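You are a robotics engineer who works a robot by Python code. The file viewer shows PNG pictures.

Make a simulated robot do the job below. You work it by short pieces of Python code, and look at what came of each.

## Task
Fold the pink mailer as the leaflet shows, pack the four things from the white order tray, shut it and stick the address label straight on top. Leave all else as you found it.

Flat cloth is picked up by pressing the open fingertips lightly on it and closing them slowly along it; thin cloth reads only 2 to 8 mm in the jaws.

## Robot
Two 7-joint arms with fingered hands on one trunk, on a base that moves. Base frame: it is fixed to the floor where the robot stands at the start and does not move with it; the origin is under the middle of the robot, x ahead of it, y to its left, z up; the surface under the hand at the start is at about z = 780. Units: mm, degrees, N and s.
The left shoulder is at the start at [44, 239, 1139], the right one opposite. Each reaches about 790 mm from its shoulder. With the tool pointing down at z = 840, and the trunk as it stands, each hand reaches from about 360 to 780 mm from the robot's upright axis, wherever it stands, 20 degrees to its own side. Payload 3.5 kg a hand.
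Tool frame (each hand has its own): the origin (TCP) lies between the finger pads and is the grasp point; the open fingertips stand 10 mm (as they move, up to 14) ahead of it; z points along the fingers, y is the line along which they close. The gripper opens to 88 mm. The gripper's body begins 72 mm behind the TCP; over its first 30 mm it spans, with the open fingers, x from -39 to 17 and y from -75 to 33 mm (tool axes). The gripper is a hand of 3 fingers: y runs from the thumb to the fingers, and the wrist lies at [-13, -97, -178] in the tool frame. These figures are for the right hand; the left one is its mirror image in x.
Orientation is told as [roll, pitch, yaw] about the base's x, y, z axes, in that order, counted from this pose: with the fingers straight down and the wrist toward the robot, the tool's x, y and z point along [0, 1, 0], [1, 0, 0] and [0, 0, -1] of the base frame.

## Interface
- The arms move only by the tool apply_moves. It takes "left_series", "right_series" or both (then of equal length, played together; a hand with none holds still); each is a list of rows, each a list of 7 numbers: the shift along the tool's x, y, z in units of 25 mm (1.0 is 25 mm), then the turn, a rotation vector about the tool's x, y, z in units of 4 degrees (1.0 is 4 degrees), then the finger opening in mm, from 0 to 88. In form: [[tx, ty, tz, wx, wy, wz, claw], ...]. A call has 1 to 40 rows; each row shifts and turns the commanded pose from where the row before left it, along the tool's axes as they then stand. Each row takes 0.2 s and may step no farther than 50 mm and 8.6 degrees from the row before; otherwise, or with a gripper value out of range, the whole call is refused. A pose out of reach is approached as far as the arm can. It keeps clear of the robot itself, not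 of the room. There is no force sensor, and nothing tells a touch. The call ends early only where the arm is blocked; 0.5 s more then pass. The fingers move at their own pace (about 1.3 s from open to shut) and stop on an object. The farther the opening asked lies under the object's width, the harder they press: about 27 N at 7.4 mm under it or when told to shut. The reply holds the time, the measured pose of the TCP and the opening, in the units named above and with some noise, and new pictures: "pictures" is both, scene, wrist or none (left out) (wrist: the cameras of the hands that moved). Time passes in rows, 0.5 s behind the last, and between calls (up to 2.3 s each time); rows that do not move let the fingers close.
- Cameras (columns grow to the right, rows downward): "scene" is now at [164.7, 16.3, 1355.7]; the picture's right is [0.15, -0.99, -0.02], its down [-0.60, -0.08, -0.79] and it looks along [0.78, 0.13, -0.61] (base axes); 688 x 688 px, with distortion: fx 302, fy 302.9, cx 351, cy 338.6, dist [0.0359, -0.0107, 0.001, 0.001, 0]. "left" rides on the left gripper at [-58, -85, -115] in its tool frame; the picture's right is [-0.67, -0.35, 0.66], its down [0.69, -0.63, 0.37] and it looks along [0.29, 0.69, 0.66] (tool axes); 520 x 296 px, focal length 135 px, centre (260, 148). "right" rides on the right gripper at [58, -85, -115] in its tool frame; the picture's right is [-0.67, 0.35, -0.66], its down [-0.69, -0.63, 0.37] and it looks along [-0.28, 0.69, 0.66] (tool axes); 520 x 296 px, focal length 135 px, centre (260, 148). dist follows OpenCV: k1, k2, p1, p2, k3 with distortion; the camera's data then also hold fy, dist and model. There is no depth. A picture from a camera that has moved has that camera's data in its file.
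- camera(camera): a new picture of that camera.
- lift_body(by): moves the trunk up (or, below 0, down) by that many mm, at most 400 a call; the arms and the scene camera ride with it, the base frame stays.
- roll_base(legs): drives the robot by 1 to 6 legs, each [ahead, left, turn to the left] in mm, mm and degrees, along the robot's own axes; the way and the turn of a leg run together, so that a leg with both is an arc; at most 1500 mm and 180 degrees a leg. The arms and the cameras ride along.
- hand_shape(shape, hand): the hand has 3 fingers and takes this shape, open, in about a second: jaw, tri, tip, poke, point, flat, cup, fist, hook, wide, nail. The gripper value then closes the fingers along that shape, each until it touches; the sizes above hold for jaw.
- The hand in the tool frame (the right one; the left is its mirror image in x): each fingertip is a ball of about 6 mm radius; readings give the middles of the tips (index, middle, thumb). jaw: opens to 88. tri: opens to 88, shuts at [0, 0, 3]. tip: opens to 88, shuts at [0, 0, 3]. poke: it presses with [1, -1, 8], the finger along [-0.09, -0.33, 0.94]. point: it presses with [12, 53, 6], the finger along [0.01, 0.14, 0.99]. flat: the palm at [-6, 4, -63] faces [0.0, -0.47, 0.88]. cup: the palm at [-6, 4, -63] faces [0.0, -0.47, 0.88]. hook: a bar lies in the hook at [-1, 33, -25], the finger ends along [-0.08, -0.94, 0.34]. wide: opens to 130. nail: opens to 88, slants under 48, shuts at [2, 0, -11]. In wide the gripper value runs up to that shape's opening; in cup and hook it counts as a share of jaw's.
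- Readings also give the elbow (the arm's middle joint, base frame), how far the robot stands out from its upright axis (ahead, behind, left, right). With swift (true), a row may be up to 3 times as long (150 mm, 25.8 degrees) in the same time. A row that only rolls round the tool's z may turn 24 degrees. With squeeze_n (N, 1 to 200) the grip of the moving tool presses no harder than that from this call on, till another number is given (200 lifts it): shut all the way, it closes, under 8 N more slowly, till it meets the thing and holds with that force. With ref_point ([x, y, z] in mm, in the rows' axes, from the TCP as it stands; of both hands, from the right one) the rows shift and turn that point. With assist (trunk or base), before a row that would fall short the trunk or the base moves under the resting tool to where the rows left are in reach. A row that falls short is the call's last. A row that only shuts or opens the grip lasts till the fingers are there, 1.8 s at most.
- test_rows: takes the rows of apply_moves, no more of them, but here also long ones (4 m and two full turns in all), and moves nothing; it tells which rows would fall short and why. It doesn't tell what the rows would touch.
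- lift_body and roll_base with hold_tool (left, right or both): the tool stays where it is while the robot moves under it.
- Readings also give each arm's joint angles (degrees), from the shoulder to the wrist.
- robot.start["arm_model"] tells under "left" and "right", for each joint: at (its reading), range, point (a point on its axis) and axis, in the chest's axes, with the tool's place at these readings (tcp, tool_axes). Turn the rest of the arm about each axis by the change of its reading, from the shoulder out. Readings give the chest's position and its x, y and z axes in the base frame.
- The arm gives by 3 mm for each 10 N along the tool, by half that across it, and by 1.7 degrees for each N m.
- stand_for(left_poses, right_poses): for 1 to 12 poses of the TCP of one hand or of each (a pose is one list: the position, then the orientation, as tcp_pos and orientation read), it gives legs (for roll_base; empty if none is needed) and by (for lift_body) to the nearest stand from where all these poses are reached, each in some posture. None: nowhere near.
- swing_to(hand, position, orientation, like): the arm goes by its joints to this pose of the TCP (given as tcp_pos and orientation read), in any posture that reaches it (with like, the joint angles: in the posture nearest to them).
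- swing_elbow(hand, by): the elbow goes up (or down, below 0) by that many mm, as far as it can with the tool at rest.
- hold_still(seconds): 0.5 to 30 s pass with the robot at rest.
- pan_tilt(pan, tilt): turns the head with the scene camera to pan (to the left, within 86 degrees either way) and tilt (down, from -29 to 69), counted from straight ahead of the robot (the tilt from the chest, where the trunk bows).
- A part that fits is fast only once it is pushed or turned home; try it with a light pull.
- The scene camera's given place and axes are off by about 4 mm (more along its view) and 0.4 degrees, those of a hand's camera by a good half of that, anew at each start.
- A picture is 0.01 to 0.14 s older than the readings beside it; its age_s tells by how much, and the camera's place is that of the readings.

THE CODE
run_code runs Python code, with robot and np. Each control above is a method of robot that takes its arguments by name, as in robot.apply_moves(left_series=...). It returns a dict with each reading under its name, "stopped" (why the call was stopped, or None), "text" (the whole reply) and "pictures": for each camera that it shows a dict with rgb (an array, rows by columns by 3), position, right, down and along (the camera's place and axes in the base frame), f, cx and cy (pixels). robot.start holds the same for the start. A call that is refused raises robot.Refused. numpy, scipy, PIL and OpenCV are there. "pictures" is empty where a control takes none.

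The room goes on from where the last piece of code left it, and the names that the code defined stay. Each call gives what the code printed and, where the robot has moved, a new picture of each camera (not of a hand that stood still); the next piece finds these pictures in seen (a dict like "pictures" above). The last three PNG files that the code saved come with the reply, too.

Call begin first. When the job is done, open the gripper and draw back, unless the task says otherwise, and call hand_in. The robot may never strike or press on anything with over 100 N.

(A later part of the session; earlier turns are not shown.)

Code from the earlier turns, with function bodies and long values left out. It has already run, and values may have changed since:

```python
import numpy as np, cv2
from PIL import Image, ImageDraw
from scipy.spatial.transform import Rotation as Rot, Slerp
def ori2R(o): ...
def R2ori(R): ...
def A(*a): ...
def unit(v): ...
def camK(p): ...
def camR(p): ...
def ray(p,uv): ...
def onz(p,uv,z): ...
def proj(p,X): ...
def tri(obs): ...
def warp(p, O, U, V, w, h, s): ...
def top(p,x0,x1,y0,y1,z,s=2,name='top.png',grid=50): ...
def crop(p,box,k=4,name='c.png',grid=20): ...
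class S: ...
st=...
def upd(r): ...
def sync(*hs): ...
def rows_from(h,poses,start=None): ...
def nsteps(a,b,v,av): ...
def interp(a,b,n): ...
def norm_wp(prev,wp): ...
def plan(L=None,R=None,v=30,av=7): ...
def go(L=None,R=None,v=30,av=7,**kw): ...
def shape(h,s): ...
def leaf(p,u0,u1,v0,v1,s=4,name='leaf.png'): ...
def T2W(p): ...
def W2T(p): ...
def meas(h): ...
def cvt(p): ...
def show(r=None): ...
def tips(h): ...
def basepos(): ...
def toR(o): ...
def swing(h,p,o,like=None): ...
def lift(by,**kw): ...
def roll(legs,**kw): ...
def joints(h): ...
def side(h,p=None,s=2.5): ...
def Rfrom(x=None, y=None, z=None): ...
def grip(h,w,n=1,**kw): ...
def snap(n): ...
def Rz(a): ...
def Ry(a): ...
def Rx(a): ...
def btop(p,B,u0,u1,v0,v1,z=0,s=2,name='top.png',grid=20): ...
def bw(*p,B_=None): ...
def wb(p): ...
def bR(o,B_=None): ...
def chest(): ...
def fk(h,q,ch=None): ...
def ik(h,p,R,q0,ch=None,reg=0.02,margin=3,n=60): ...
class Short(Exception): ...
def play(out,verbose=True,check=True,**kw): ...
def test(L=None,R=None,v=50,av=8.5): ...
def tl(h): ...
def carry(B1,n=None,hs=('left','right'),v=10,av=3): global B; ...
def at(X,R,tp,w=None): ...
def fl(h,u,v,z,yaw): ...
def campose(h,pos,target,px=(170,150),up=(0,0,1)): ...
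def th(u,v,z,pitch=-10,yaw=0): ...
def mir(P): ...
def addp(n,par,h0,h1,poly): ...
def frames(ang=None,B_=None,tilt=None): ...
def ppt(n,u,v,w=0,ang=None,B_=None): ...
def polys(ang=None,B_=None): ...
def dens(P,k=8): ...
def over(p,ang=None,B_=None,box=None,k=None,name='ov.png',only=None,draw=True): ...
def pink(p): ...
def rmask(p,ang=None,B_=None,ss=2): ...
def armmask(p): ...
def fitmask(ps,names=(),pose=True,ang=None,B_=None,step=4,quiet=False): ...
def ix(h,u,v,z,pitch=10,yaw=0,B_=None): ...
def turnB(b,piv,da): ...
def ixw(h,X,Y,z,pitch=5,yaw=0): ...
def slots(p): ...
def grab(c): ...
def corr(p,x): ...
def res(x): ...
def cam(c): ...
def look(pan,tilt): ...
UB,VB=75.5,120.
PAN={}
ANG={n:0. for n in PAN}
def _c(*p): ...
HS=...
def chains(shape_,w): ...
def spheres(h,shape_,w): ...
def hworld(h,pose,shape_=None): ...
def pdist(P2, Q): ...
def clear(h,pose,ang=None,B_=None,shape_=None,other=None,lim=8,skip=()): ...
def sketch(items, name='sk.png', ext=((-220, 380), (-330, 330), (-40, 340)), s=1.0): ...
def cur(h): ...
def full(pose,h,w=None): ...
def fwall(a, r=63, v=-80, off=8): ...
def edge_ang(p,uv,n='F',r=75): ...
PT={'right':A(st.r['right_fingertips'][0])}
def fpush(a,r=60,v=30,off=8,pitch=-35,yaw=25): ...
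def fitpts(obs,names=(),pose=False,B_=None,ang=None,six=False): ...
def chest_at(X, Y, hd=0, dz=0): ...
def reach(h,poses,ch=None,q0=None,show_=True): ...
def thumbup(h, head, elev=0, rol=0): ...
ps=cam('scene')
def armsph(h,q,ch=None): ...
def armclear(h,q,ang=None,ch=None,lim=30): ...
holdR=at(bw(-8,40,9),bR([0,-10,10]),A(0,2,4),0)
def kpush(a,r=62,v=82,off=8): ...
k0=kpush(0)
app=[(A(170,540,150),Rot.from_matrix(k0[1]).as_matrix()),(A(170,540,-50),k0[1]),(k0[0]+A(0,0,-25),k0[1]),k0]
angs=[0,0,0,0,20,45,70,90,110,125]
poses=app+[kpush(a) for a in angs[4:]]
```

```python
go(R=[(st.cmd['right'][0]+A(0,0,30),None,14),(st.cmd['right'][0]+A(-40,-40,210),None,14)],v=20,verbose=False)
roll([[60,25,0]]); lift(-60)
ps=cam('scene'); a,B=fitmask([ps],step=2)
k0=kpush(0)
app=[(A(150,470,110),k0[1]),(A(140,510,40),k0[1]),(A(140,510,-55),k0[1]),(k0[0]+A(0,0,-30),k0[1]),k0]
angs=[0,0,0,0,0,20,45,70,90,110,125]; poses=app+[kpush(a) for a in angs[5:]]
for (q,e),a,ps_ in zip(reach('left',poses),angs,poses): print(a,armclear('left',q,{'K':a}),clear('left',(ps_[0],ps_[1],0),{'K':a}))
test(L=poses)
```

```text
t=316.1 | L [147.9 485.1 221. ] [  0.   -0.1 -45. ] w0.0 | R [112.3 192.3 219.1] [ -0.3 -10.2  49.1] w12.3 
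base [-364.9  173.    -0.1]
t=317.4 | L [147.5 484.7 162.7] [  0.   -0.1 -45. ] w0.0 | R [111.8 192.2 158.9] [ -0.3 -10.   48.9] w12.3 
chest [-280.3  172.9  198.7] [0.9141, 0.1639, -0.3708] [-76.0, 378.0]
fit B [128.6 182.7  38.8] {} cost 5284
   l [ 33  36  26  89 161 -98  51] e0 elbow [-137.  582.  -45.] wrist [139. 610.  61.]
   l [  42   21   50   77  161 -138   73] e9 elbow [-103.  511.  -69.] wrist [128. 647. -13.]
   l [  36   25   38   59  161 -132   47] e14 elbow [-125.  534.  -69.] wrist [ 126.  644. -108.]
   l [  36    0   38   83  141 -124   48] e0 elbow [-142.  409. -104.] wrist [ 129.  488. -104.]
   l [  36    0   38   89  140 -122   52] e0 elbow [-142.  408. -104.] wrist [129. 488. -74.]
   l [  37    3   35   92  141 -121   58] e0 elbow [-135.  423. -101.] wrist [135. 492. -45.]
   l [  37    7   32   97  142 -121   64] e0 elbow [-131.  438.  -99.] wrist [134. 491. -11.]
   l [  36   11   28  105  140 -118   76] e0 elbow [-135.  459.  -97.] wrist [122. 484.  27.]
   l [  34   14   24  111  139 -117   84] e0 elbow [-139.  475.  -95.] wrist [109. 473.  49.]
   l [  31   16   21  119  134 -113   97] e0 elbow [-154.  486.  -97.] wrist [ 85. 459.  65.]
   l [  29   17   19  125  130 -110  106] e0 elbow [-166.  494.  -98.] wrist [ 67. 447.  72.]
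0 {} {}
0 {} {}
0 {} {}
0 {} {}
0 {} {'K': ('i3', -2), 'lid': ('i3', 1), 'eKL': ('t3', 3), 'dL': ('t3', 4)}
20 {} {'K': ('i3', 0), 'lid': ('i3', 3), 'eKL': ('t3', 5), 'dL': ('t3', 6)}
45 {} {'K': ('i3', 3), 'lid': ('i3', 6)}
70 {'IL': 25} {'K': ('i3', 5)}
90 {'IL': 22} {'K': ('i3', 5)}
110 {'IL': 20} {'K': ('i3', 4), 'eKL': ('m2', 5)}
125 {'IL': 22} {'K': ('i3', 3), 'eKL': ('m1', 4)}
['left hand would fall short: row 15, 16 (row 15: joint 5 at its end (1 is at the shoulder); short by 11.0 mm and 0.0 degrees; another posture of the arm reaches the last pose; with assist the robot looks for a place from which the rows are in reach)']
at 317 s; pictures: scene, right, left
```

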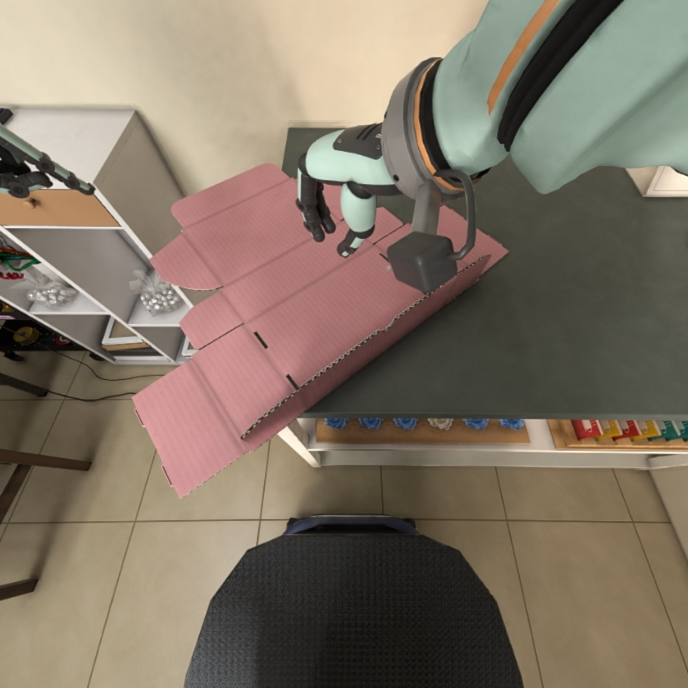

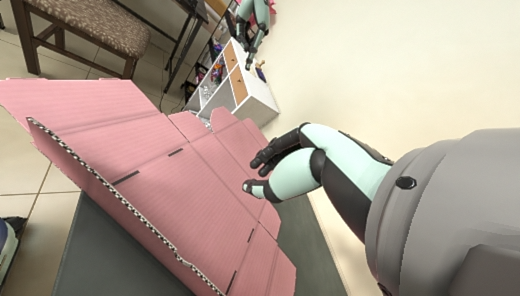

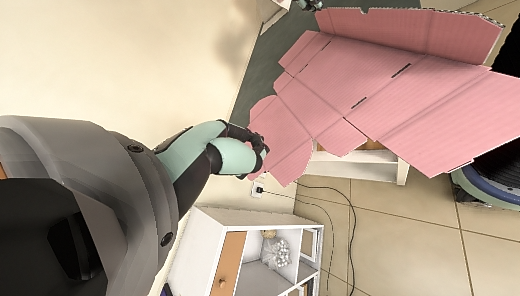

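```python
def pathclear(h,wps,ang=None,lim=6,skip=(),shape_=None,other=None,v=10,av=4):
    out=plan(**{('L' if h=='left' else 'R'):wps},v=v,av=av)[h]; worst={}
    h2='left' if h=='right' else 'right'
    for i,ps_ in enumerate(out):
        for k,val in clear(h,ps_,ang,shape_=shape_,lim=lim,skip=skip,other=other or (cur(h2),None)).items():
            if k not in worst or val[-1]<worst[k][1][-1]: worst[k]=('%d/%d'%(i,len(out)),val)
    return worst
def kpush(a,r=62,v=82,off=8):
    xs=[0,45,90,125]
    return at(ppt('K',UB+r,v,-off,{'K':a}),thumbup('left',np.interp(a,xs,[-106,-114,-118,-116]),np.interp(a,xs,[15,9,-3,-12]),np.interp(a,xs,[0,0,-8,-25])),PT['left'],0)
k0=kpush(0)
for hd,rl in ((-90,0),(-80,0),(-90,-20),(-80,-20)):
    Ra=thumbup('left',hd,10,rl)
    app=[(A(90,485,90),Ra),(A(90,485,-55),Ra),(k0[0]+A(-15,40,-40),k0[1]),(k0[0]+A(0,0,-15),k0[1])]
    print(hd,rl,pathclear('left',app,lim=15)); test(L=app+[kpush(a) for a in (0,20,45,70,90,110,125)])
```

```text
-90 0 {'K': ('56/57', ('i3', 13)), 'lid': ('56/57', ('i3', 15))}
['every row is in reach']
-80 0 {'K': ('57/58', ('i3', 13)), 'lid': ('57/58', ('i3', 15))}
['every row is in reach']
-90 -20 {'K': ('60/61', ('i3', 13)), 'lid': ('60/61', ('i3', 15))}
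['every row is in reach']
-80 -20 {'K': ('61/62', ('i3', 13)), 'lid': ('61/62', ('i3', 15))}
['every row is in reach']
at 317 s; pictures: scene
```

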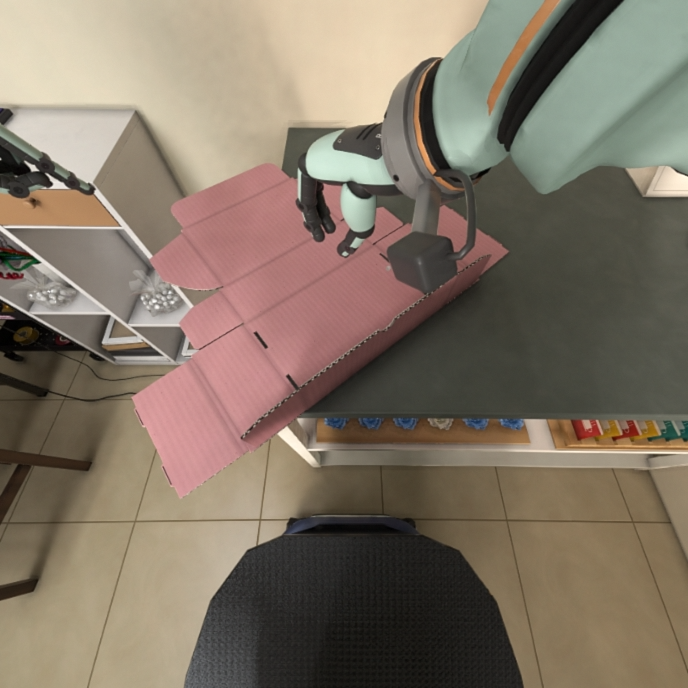

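```python
holdR=at(bw(-10,40,9),bR([0,-10,10]),A(0,0,3.5),6)
go(R=[(holdR[0]+A(0,0,100),holdR[1],6),(holdR[0]+A(0,0,8),holdR[1])],v=20,verbose=False)
go(R=[(holdR[0]+A(0,0,-5),holdR[1])],v=4); print(tl('right'))
Ra=thumbup('left',-90,10,0)
go(L=[(A(90,485,90),Ra),(A(90,485,-55),Ra)])
print(W2T(st.r['left_elbow']),armclear('left',joints('left'),lim=80))
```

```text
t=320.7 | L [147.2 485.  161.4] [ -0.1   0.1 -44.9] w0.0 | R [ 95.6 206.2  13.4] [  0.3 -10.   48.9] w6.8 
   err right [ 0.3 -0.9  6. ] [0.2 0.2 0.2] q [ 93  48 -68 132  66 -79  83]
r z13.4 tips [[4.9, 9.1, 2.7], [-9.0, 8.6, 3.6], [-0.8, -8.1, 1.9]] tz [12.3 11.3 10.1]
t=326.7 | L [ 91.1 483.8 -56.2] [-97.5  -6.7  -2. ] w0.0 | R [ 97.2 208.   13.6] [  0.1 -10.3  48.9] w9.1 
   err left [ 1.1 -1.2 -1.2] [ 0.1 -0.2 -0.3] q [  18   15   39   91  147 -106   38]
[-237.6  498.2 -104.8] {}
at 327 s; pictures: scene, right, left
```

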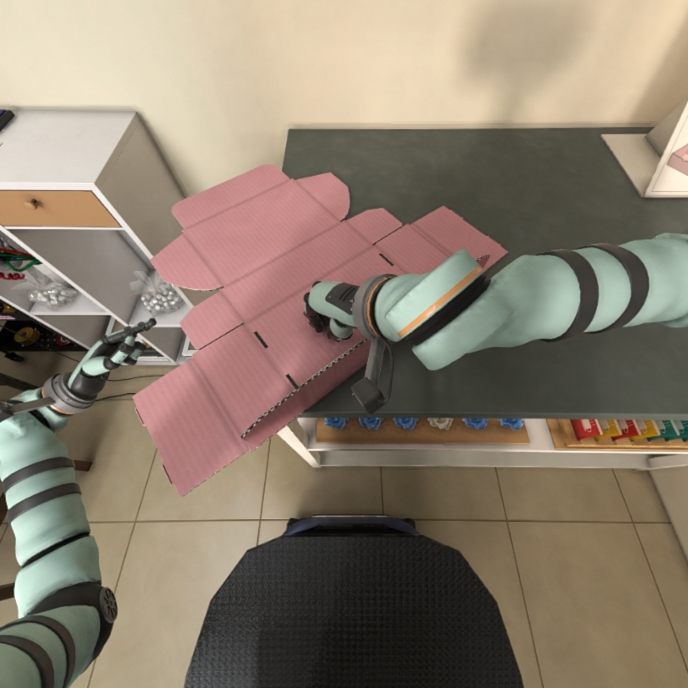

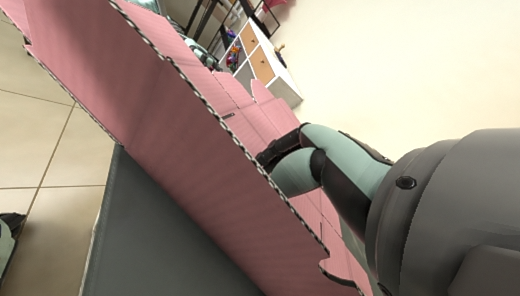

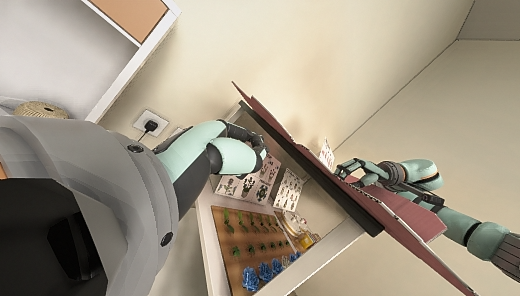

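```python
go(L=[(k0[0]+A(-15,40,-40),k0[1]),(k0[0]+A(0,0,-15),k0[1])],v=15)
print(W2T(st.r['left_elbow']),armclear('left',joints('left'),lim=80))
go(L=[k0]+[kpush(a) for a in range(4,46,4)],v=6); print(tl('left'),wb(tips('left')[0]),tl('right'))
print(W2T(st.r['left_elbow']),armclear('left',joints('left'),lim=80))
ps=cam('scene'); over(ps,{'K':42})
```

```text
t=329.6 | L [138.9 346.1 -40.8] [-101.4   -9.7  -17.2] w0.0 | R [ 96.8 207.6  14.1] [  0.1 -10.3  48.9] w6.7 
   err left [-0.5  0.  -0.6] [0.1 0.1 0. ] q [  29    8   25   88  141 -104   38]
[-172.3  451.7 -105.1] {'eKL': 69, 'IL': 73, 'dL': 69}
t=332.8 | L [132.8 346.5  23.3] [-97.   -5.4 -25.4] w0.0 | R [ 97.  208.1  14.1] [  0.1 -10.2  48.9] w6.9 
   err left [0.8 0.1 0.1] [0.2 0.6 0.3] q [ 31  20  17  97 143 -98  49]
l z23.3 tips [[-13.0, 53.0, -0.2], [8.0, -6.2, -48.1], [-14.8, 26.1, -22.4]] tz [41.1  9.  37.7] [130.1  79.4  41.1] r z14.1 tips [[4.9, 9.1, 2.7], [-9.0, 8.6, 3.6], [0.5, -9.0, 2.7]] tz [13.1 12.1  9.8]
[-156.1  505.1  -87.2] {'eKL': 36, 'IL': 54, 'dL': 21}
at 333 s; pictures: scene, left, ov.png
```

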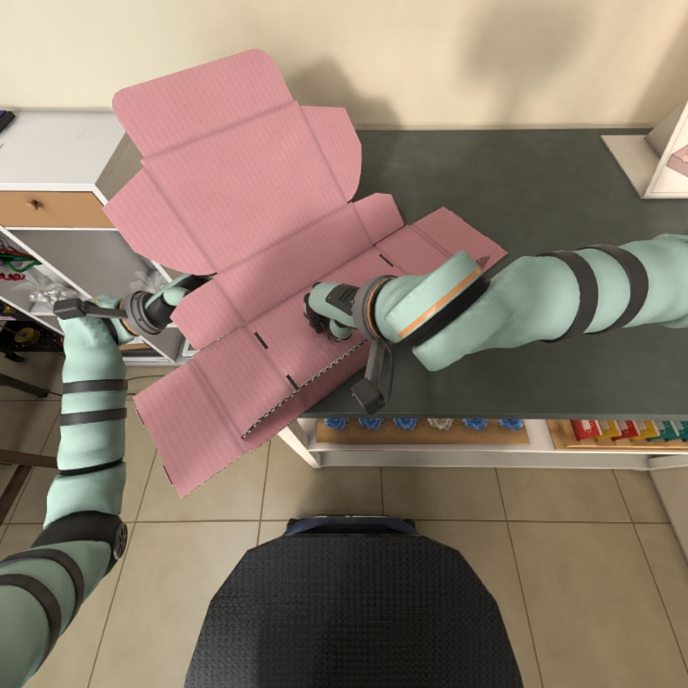

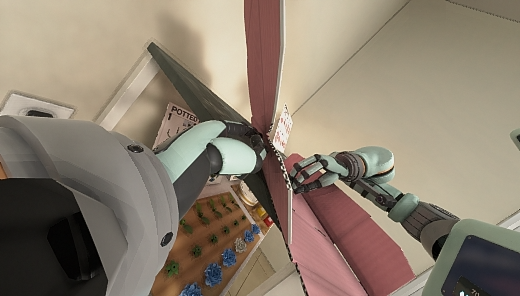

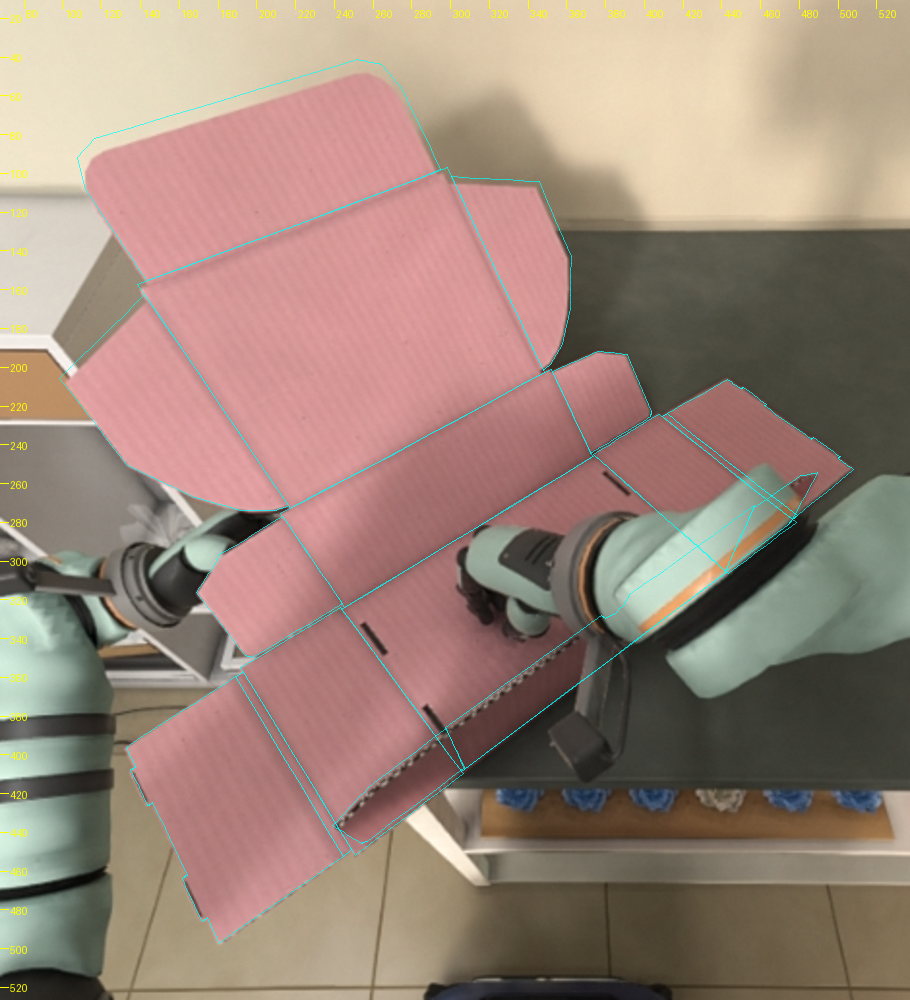

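```python
go(L=[kpush(a) for a in range(48,109,4)],v=6); print(tl('left'),wb(tips('left')[0]),tl('right'))
print(W2T(st.r['left_elbow']),armclear('left',joints('left'),{'K':105},lim=80))
ps=cam('scene'); over(ps,{'K':104})
```

```text
t=336.5 | L [ 83.7 312.   68.3] [-95.5  17.8 -28.6] w80.8 | R [ 96.8 207.5  15. ] [  0.2 -10.2  48.9] w7.3 
   err left [0.6 0.5 0.4] [-0.1  0.3  0.2] q [ 27  32  10 118 134 -89  81]
l z68.3 tips [[-12.1, 53.1, -0.2], [8.0, -6.2, -48.1], [-15.1, 24.4, -23.2]] tz [63.5 58.2 73. ] [68.2 79.3 63.5] r z15.0 tips [[4.9, 9.1, 2.7], [-9.0, 8.6, 3.6], [0.5, -9.0, 2.7]] tz [14.  12.9 10.8]
[-171.   563.7  -64.9] {'eKL': 52, 'SL': 60, 'bL': 60, 'IL': 48}
at 336 s; pictures: scene, left, ov.png
```

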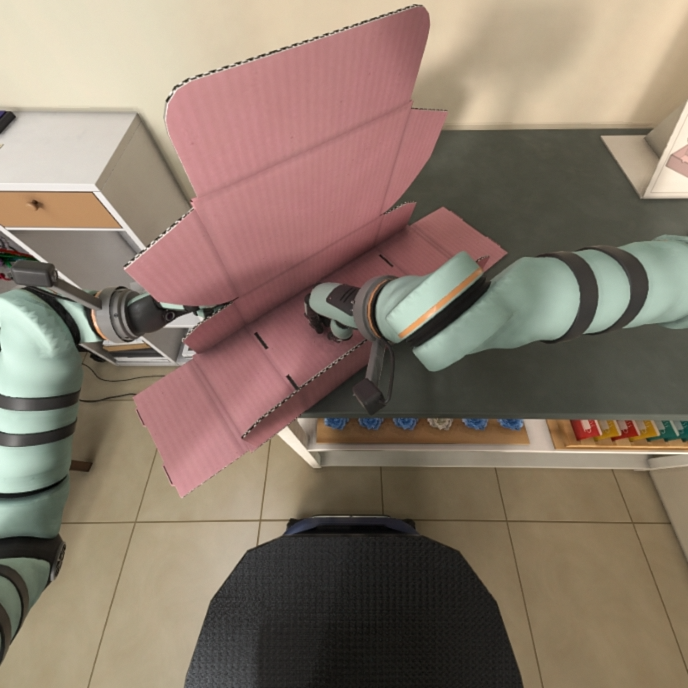

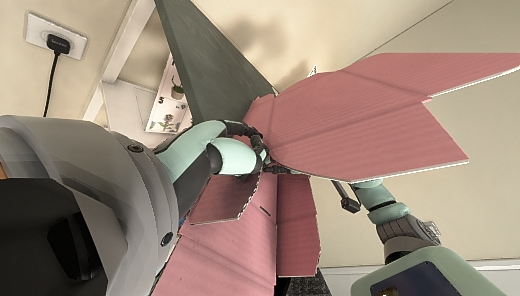

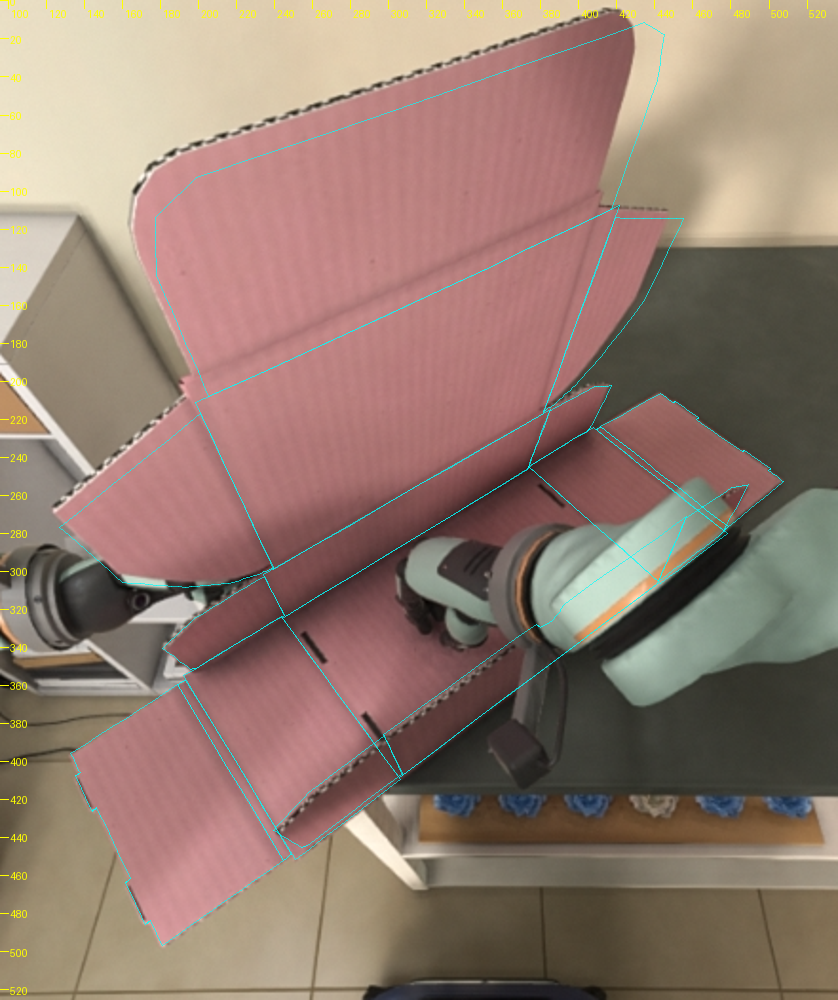

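```python
go(L=[kpush(a) for a in (112,116,120,124,124,124)],v=6,verbose=False); print(tl('left'),wb(tips('left')[0]))
ps1=cam('scene'); pl1=cam('left')
go(L=[kpush(a) for a in range(118,71,-6)],v=6,verbose=False)
ps=cam('scene'); pl=cam('left')
a1,_=fitmask([ps1],['K','lid'],pose=False,ang={'K':119}); 
a,B=fitmask([ps],['K','lid'],ang={'K':87}); ANG.update(a)
Image.fromarray(np.hstack([over(ps1,a1,box=(100,0,560,520),k=1.6,name=None),over(ps,a,box=(100,0,560,520),k=1.6,name=None)])).save('a.png')
over(pl,name='b.png')
```

```text
l z70.4 tips [[-10.5, 51.1, 1.0], [8.4, -4.7, -49.5], [-15.1, 24.4, -23.2]] tz [57.7 59.3 70.6] [49.8 80.7 57.7]
fit B [128.6 182.7  38.8] {'K': np.float64(122.2), 'lid': np.float64(-2.1)} cost 4095
fit B [131.4 183.2  39.6] {'K': np.float64(82.1), 'lid': np.float64(-5.9)} cost 4623
at 342 s; pictures: scene, left, a.png, b.png
```

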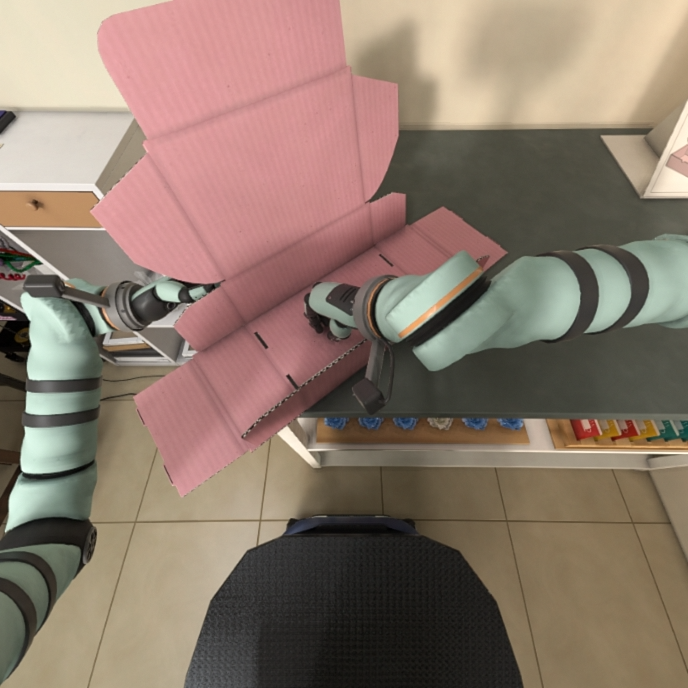

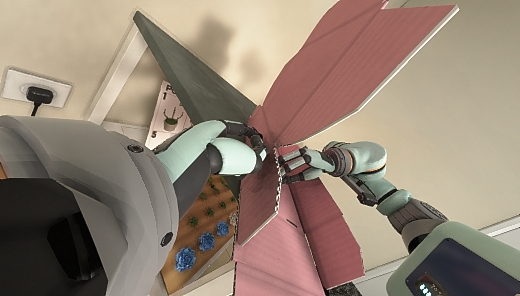

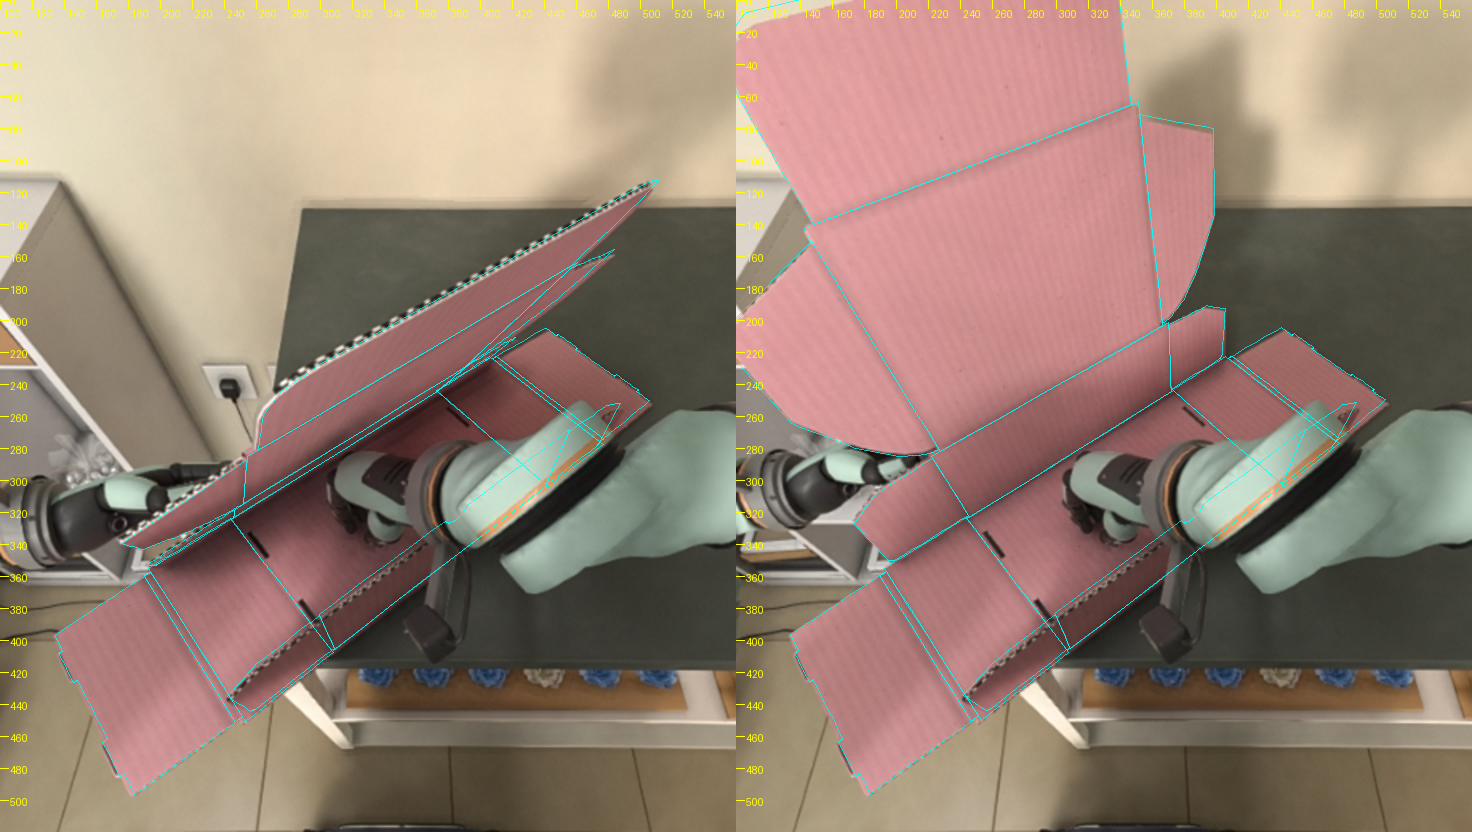

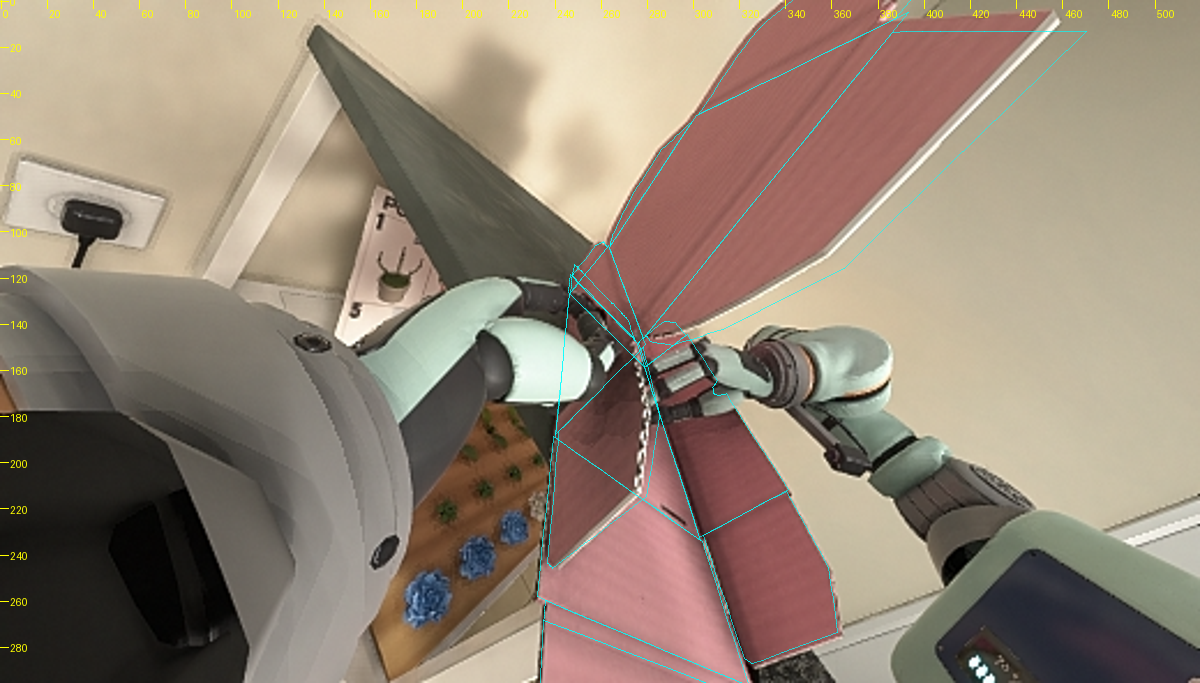

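```python
B=A(128.8,182.9,39.0)
go(L=[kpush(a) for a in range(70,51,-6)],v=6,verbose=False)
ps=look(15,30); pl=cam('left')
a,B=fitmask([ps,pl],['K','lid','tuck','SL'],ang={'K':76,'lid':-2}); ANG.update(a)
over(ps); over(pl,name='b.png')
```

```text
fit B [128.6 181.6  38.7] {'K': np.float64(77.1), 'lid': np.float64(-1.5), 'tuck': np.float64(2.8), 'SL': np.float64(0.2)} cost 6623
at 345 s; pictures: scene, right, left, ov.png, b.png
```

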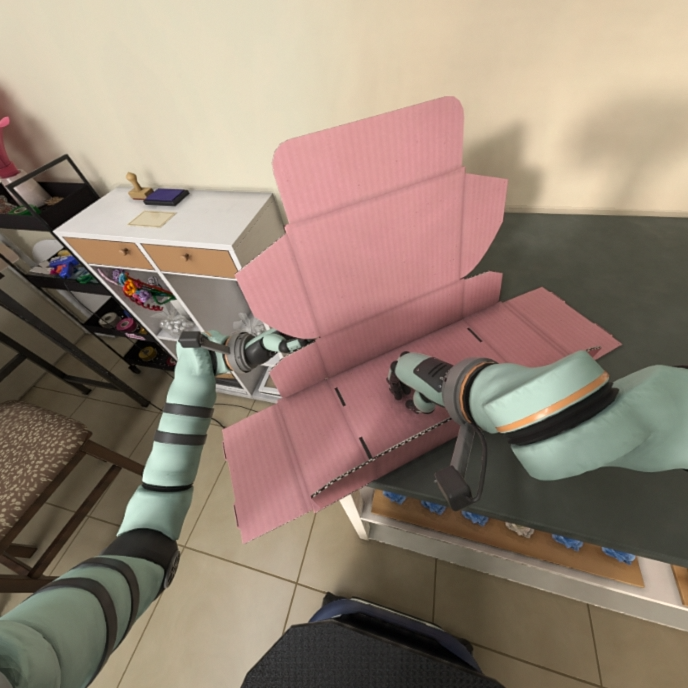

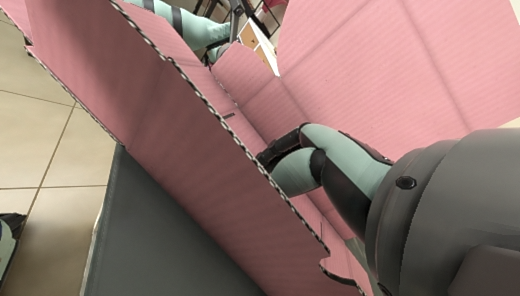

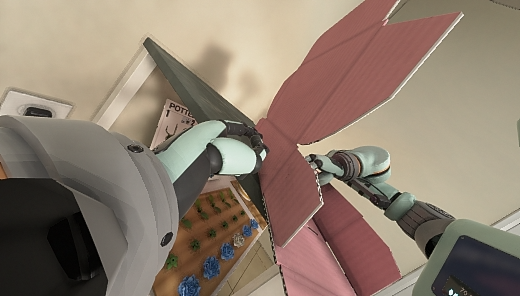

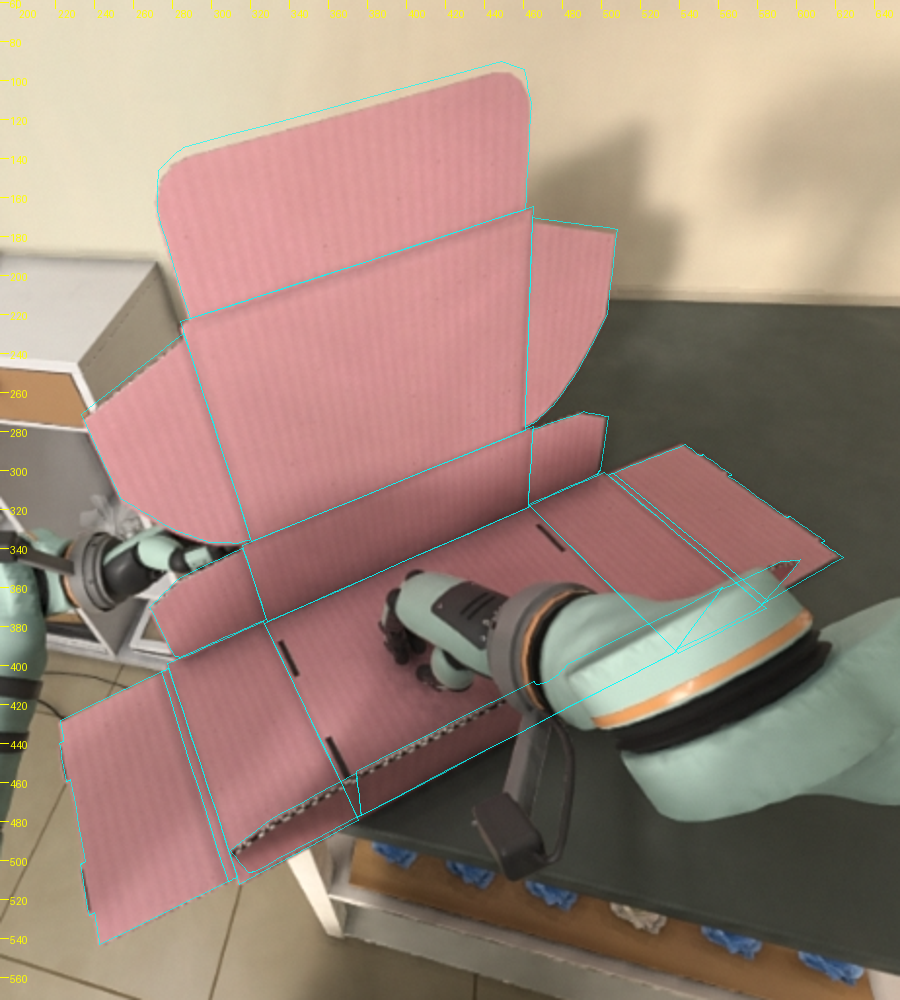

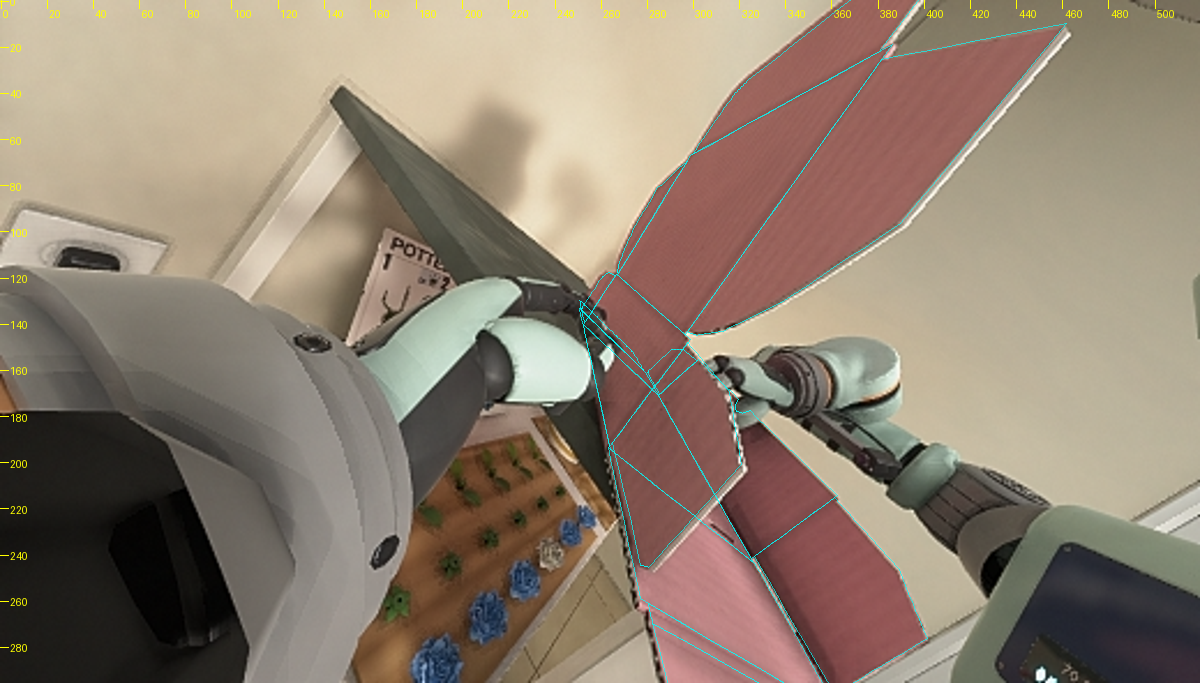

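```python
def kcycle(top,hold):
    global ps1,ps,pl
    go(L=[kpush(a) for a in list(range(70,top,6))+[top]],v=8,verbose=False)
    if hold: upd(robot.hold_still(seconds=hold))
    ps1=cam('scene'); a1,_=fitmask([ps1],['K'],pose=False,ang={'K':top-3,'lid':1,'tuck':0})
    go(L=[kpush(a) for a in range(top-6,63,-6)],v=8,verbose=False)
    ps=cam('scene'); pl=cam('left')
    a,_=fitmask([ps,pl],['K','lid'],pose=False,ang={'K':84,'lid':0,'tuck':0}); ANG.update(a)
kcycle(124,6); over(ps)
```

```text
fit B [128.6 181.6  38.7] {'K': np.float64(120.7)} cost 5696
fit B [128.6 181.6  38.7] {'K': np.float64(94.5), 'lid': np.float64(-0.6)} cost 8297
at 356 s; pictures: scene, right, left, ov.png
```

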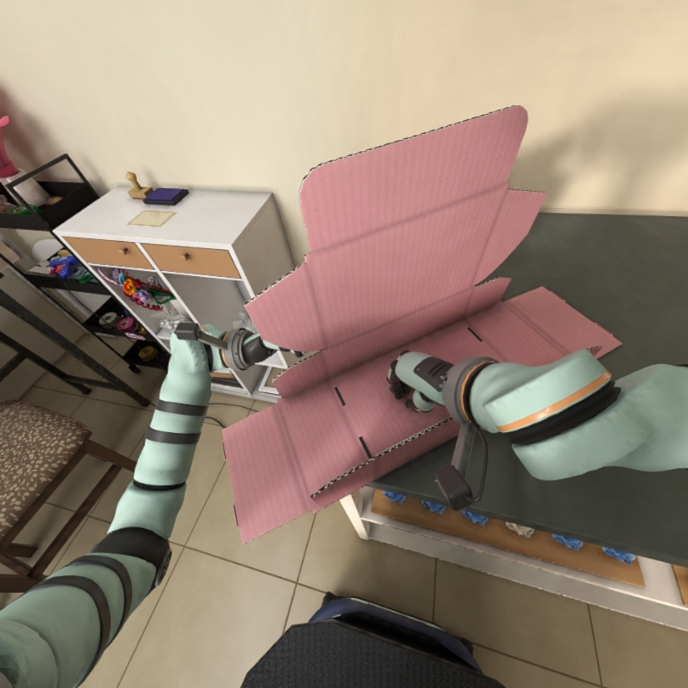

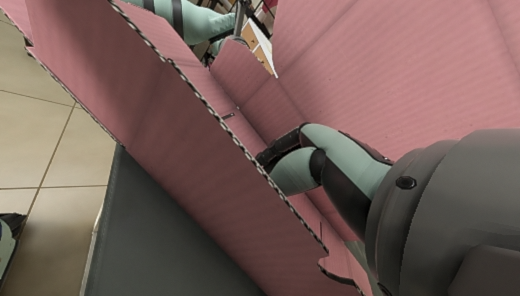

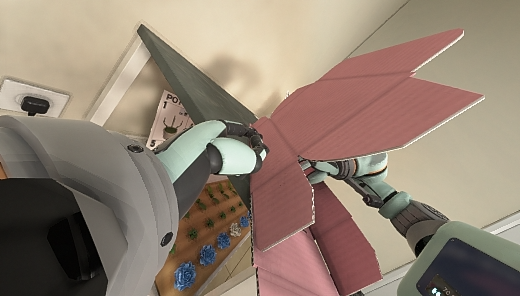

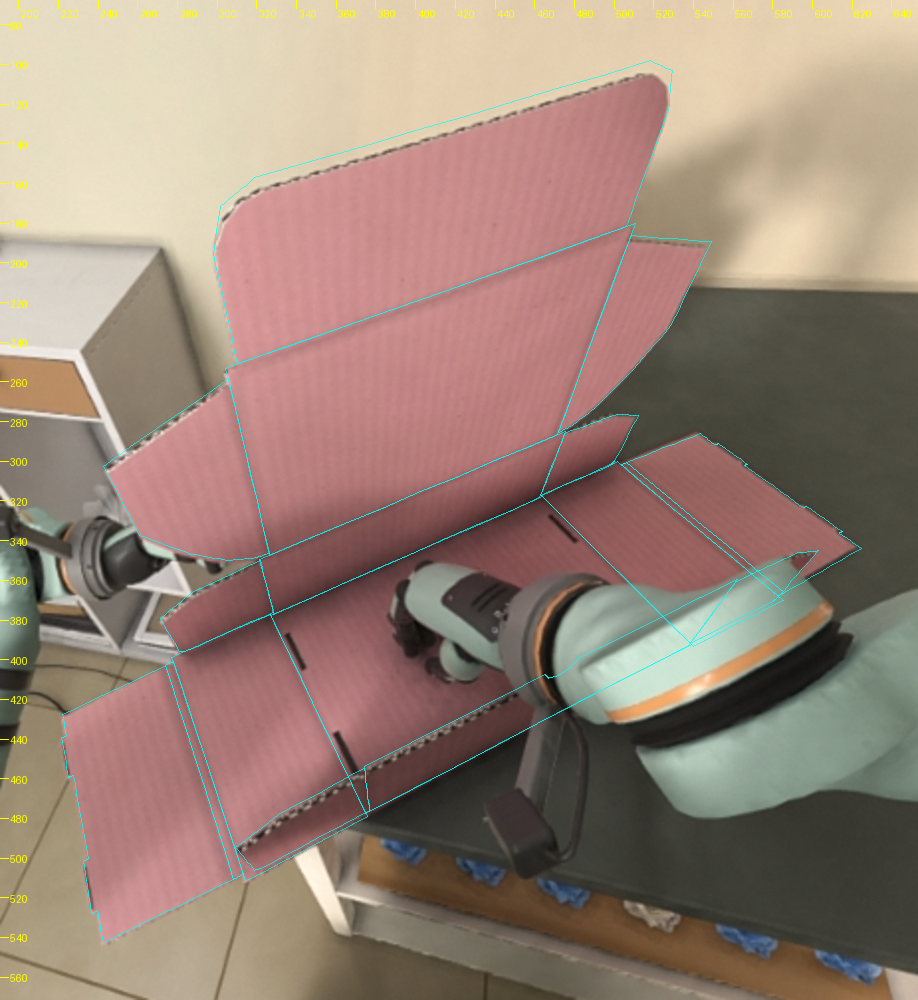

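```python
ANG.update(F=90,tuck=0,SL=0)
def ekpush(h,a,rho=56,hz=42,off=8):
    s=1 if h=='left' else -1; n='eKL' if s==1 else 'eKR'; xs=[-20,0,45,90,125]
    return at(ppt(n,UB+hz,s*(117.5+rho),-off,{n:a}),thumbup(h,-s*np.interp(a,xs,[112,112,112,100,85]),np.interp(a,xs,[-8,-8,-12,-14,-14]),0),PT[h],0)
angs=[-15,0,30,60,90,122]; poses=[ekpush('left',a) for a in angs]
print(pathclear('left',poses[:1]))
for (q,e),a,ps_ in zip(reach('left',poses),angs,poses): print(a,armclear('left',q,{'eKL':max(a,0)}),clear('left',ps_,{'eKL':max(a,0)},other=(cur('right'),'jaw')),clear('right',cur('right'),{'eKL':a},skip=('base',)))
test(L=poses)
```

```text
{}
   l [ 16  34  23 116 144 -99  61] e0 elbow [-227.  583.  -61.] wrist [ 48. 545.  47.]
   l [ 14  33  24 119 144 -98  61] e0 elbow [-240.  580.  -63.] wrist [ 35. 539.  46.]
   l [ 11  32  23 126 140 -96  64] e0 elbow [-255.  577.  -65.] wrist [ 14. 518.  52.]
   l [  9  28  21 134 129 -92  69] e0 elbow [-268.  560.  -75.] wrist [ -5. 485.  56.]
   l [  5  39  10 141 109 -64  68] e1 elbow [-281.  604.  -42.] wrist [-18. 447.  59.]
   l [  8  34   0 141  86 -54  76] e25 elbow [-271.  577.  -64.] wrist [ -8. 411.  42.]
-15 {} {} {'F': ('wrist', 8), 'table': ('t3', -2)}
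0 {} {'eKL': ('i3', 5)} {'F': ('wrist', 8), 'table': ('t3', -2)}
30 {} {'eKL': ('i3', 2)} {'F': ('wrist', 8), 'table': ('t3', -2)}
60 {} {'eKL': ('i3', -1)} {'F': ('wrist', 8), 'table': ('t3', -2)}
90 {'IL': 18} {'eKL': ('i3', -4)} {'F': ('wrist', 8), 'table': ('t3', -2)}
122 {'IL': -2} {'eKL': ('i3', -5)} {'F': ('wrist', 8), 'table': ('t3', -2)}
['left hand would fall short: row 7, 8 (row 7: joint 4 at its end (1 is at the shoulder); short by 9.0 mm and 3.0 degrees; another posture of the arm reaches the last pose; with assist the robot looks for a place from which the rows are in reach)']
at 356 s; pictures: scene
```

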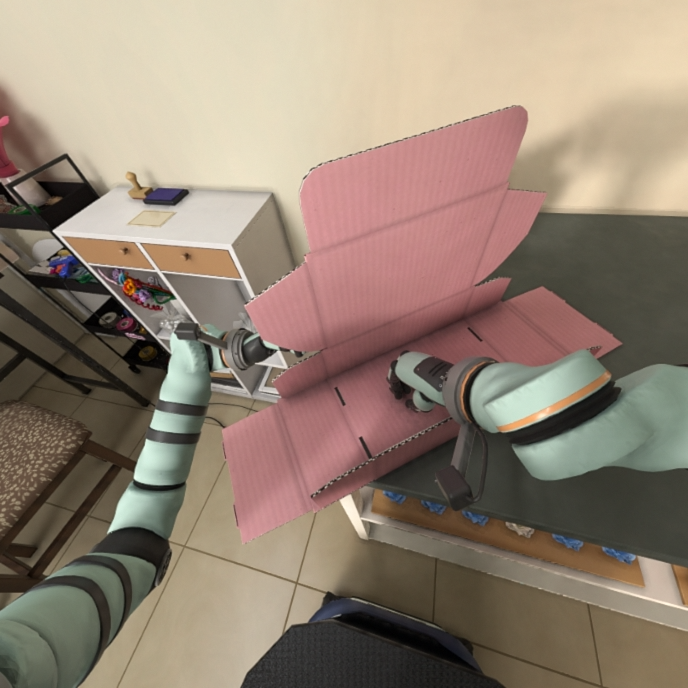

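```python
HS[('point',0)]['i']=_c((5,25,-70),(8,43,-37),(10,50,-17),(12,52.5,0)); PT={'right':A(12,52.5,0),'left':A(-12,52.5,0)}
go(L=[ekpush('left',-18)],R=[(holdR[0]+A(0,0,14),holdR[1])],v=12,verbose=False)
roll([[-110,0,0]],hold_tool='both')
ps=look(10,30); a,B=fitmask([ps],step=2)
def ekpush(h,a,rho=56,hz=42,off=8):
    s=1 if h=='left' else -1; n='eKL' if s==1 else 'eKR'; xs=[-20,0,45,90,125]
    return at(ppt(n,UB+hz,s*(117.5+rho),-off,{n:a}),thumbup(h,-s*np.interp(a,xs,[112,112,112,104,92]),np.interp(a,xs,[-8,-8,-14,-20,-22]),0),PT[h],0)
poses=[ekpush('left',a) for a in angs]
holdR=at(bw(-10,20,9),bR([0,-8,10]),A(0,0,3.5),6)
for (q,e),a,ps_ in zip(reach('left',poses),angs,poses): print(a,armclear('left',q,{'eKL':max(a,0)}),clear('left',ps_,{'eKL':max(a,0)},other=(holdR,'jaw')),clear('right',holdR,{'eKL':a},skip=('base',)))
test(L=poses)
```

```text
t=361.4 | L [ 48.6 398.8  36.1] [-84.    5.3 -24. ] w80.8 | R [ 94.9 209.7  25.1] [  0.1 -10.2  49. ] w6.2 
base [-475.5  169.7    0. ]
fit B [127.3 181.7  38.8] {} cost 4525
   l [  35   36   16   94  141 -101   58] e0 elbow [-239.  573.  -44.] wrist [ 43. 544.  46.]
   l [  32   35   17   98  140 -100   58] e0 elbow [-251.  573.  -49.] wrist [ 29. 539.  45.]
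   l [ 30  35  15 106 136 -97  63] e0 elbow [-265.  576.  -52.] wrist [  9. 517.  55.]
   l [ 29  34  13 114 126 -92  69] e0 elbow [-270.  572.  -56.] wrist [ -6. 485.  66.]
   l [ 30  33   9 121 113 -87  78] e0 elbow [-263.  564.  -59.] wrist [-12. 449.  77.]
   l [ 32  29   4 126  92 -83  91] e0 elbow [-256.  540.  -70.] wrist [-18. 409.  83.]
-15 {} {} {'table': ('t3', 3)}
0 {} {'eKL': ('i3', 0)} {'table': ('t3', 3)}
30 {} {'eKL': ('i3', 0)} {'table': ('t3', 3)}
60 {} {'eKL': ('i3', 0)} {'table': ('t3', 3)}
90 {} {'eKL': ('i3', 0)} {'table': ('t3', 3)}
122 {} {'eKL': ('i3', 0)} {'table': ('t3', 3)}
['every row is in reach']
at 362 s; pictures: scene, right, left
```

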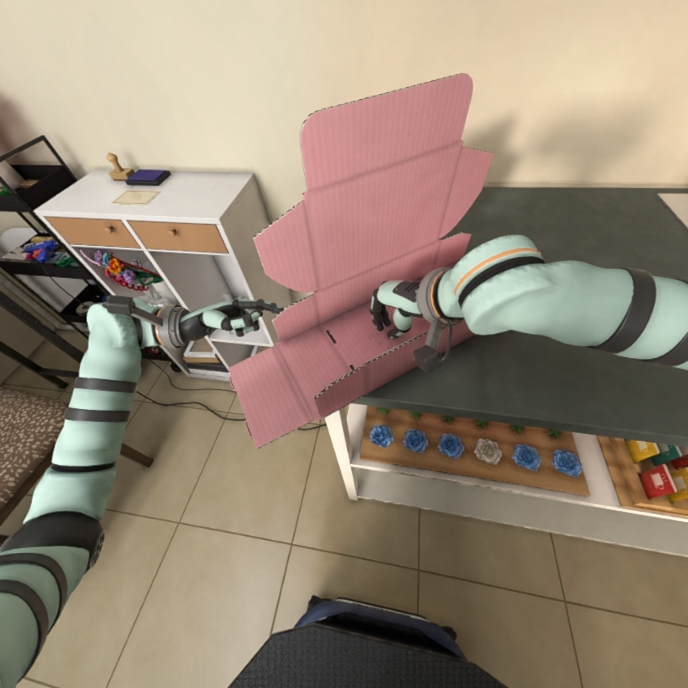

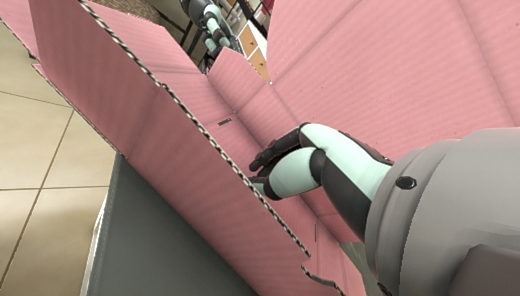

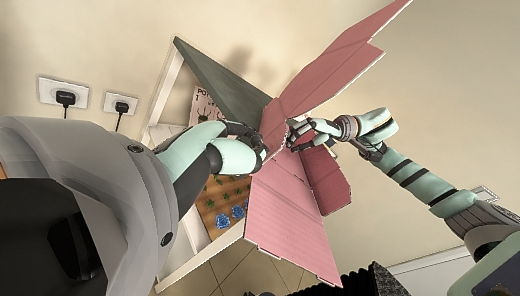

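```python
go(R=[(holdR[0]+A(0,0,8),holdR[1])],v=10,verbose=False); go(R=[(holdR[0]+A(0,0,-4),holdR[1])],v=4,verbose=False)
go(L=[ekpush('left',a) for a in range(-15,61,5)],verbose=False)
ps0=cam('scene'); pr0=cam('right')
go(L=[ekpush('left',a) for a in range(65,121,5)])
upd(robot.hold_still(seconds=3.5))
ps1=cam('scene'); pr1=cam('right')
go(L=[ekpush('left',a) for a in range(110,59,-10)],verbose=False)
ps=cam('scene'); pr=cam('right')
bx=(220,240,440,420)
Image.fromarray(np.hstack([over(p_,{'eKL':a},box=bx,k=2.6,name=None) for p_,a in ((ps0,60),(ps1,118),(ps,90))])).save('a.png')
Image.fromarray(np.hstack([over(p_,{'eKL':a},box=(130,0,330,180),k=2.8,name=None) for p_,a in ((pr0,60),(pr1,118),(pr,90))])).save('b.png')
```

```text
t=371.1 | L [ 27.8 274.9  42.2] [-73.6  14.1  -4. ] w0.1 | R [106.3 190.9  15.2] [ 0.  -8.3 48.9] w6.6 
   err left [-1.2 -1.4  0.8] [-0.3  0.1 -0.1] q [ 32  28   4 127  93 -84  91]
at 377 s; pictures: scene, right, left, a.png, b.png
```

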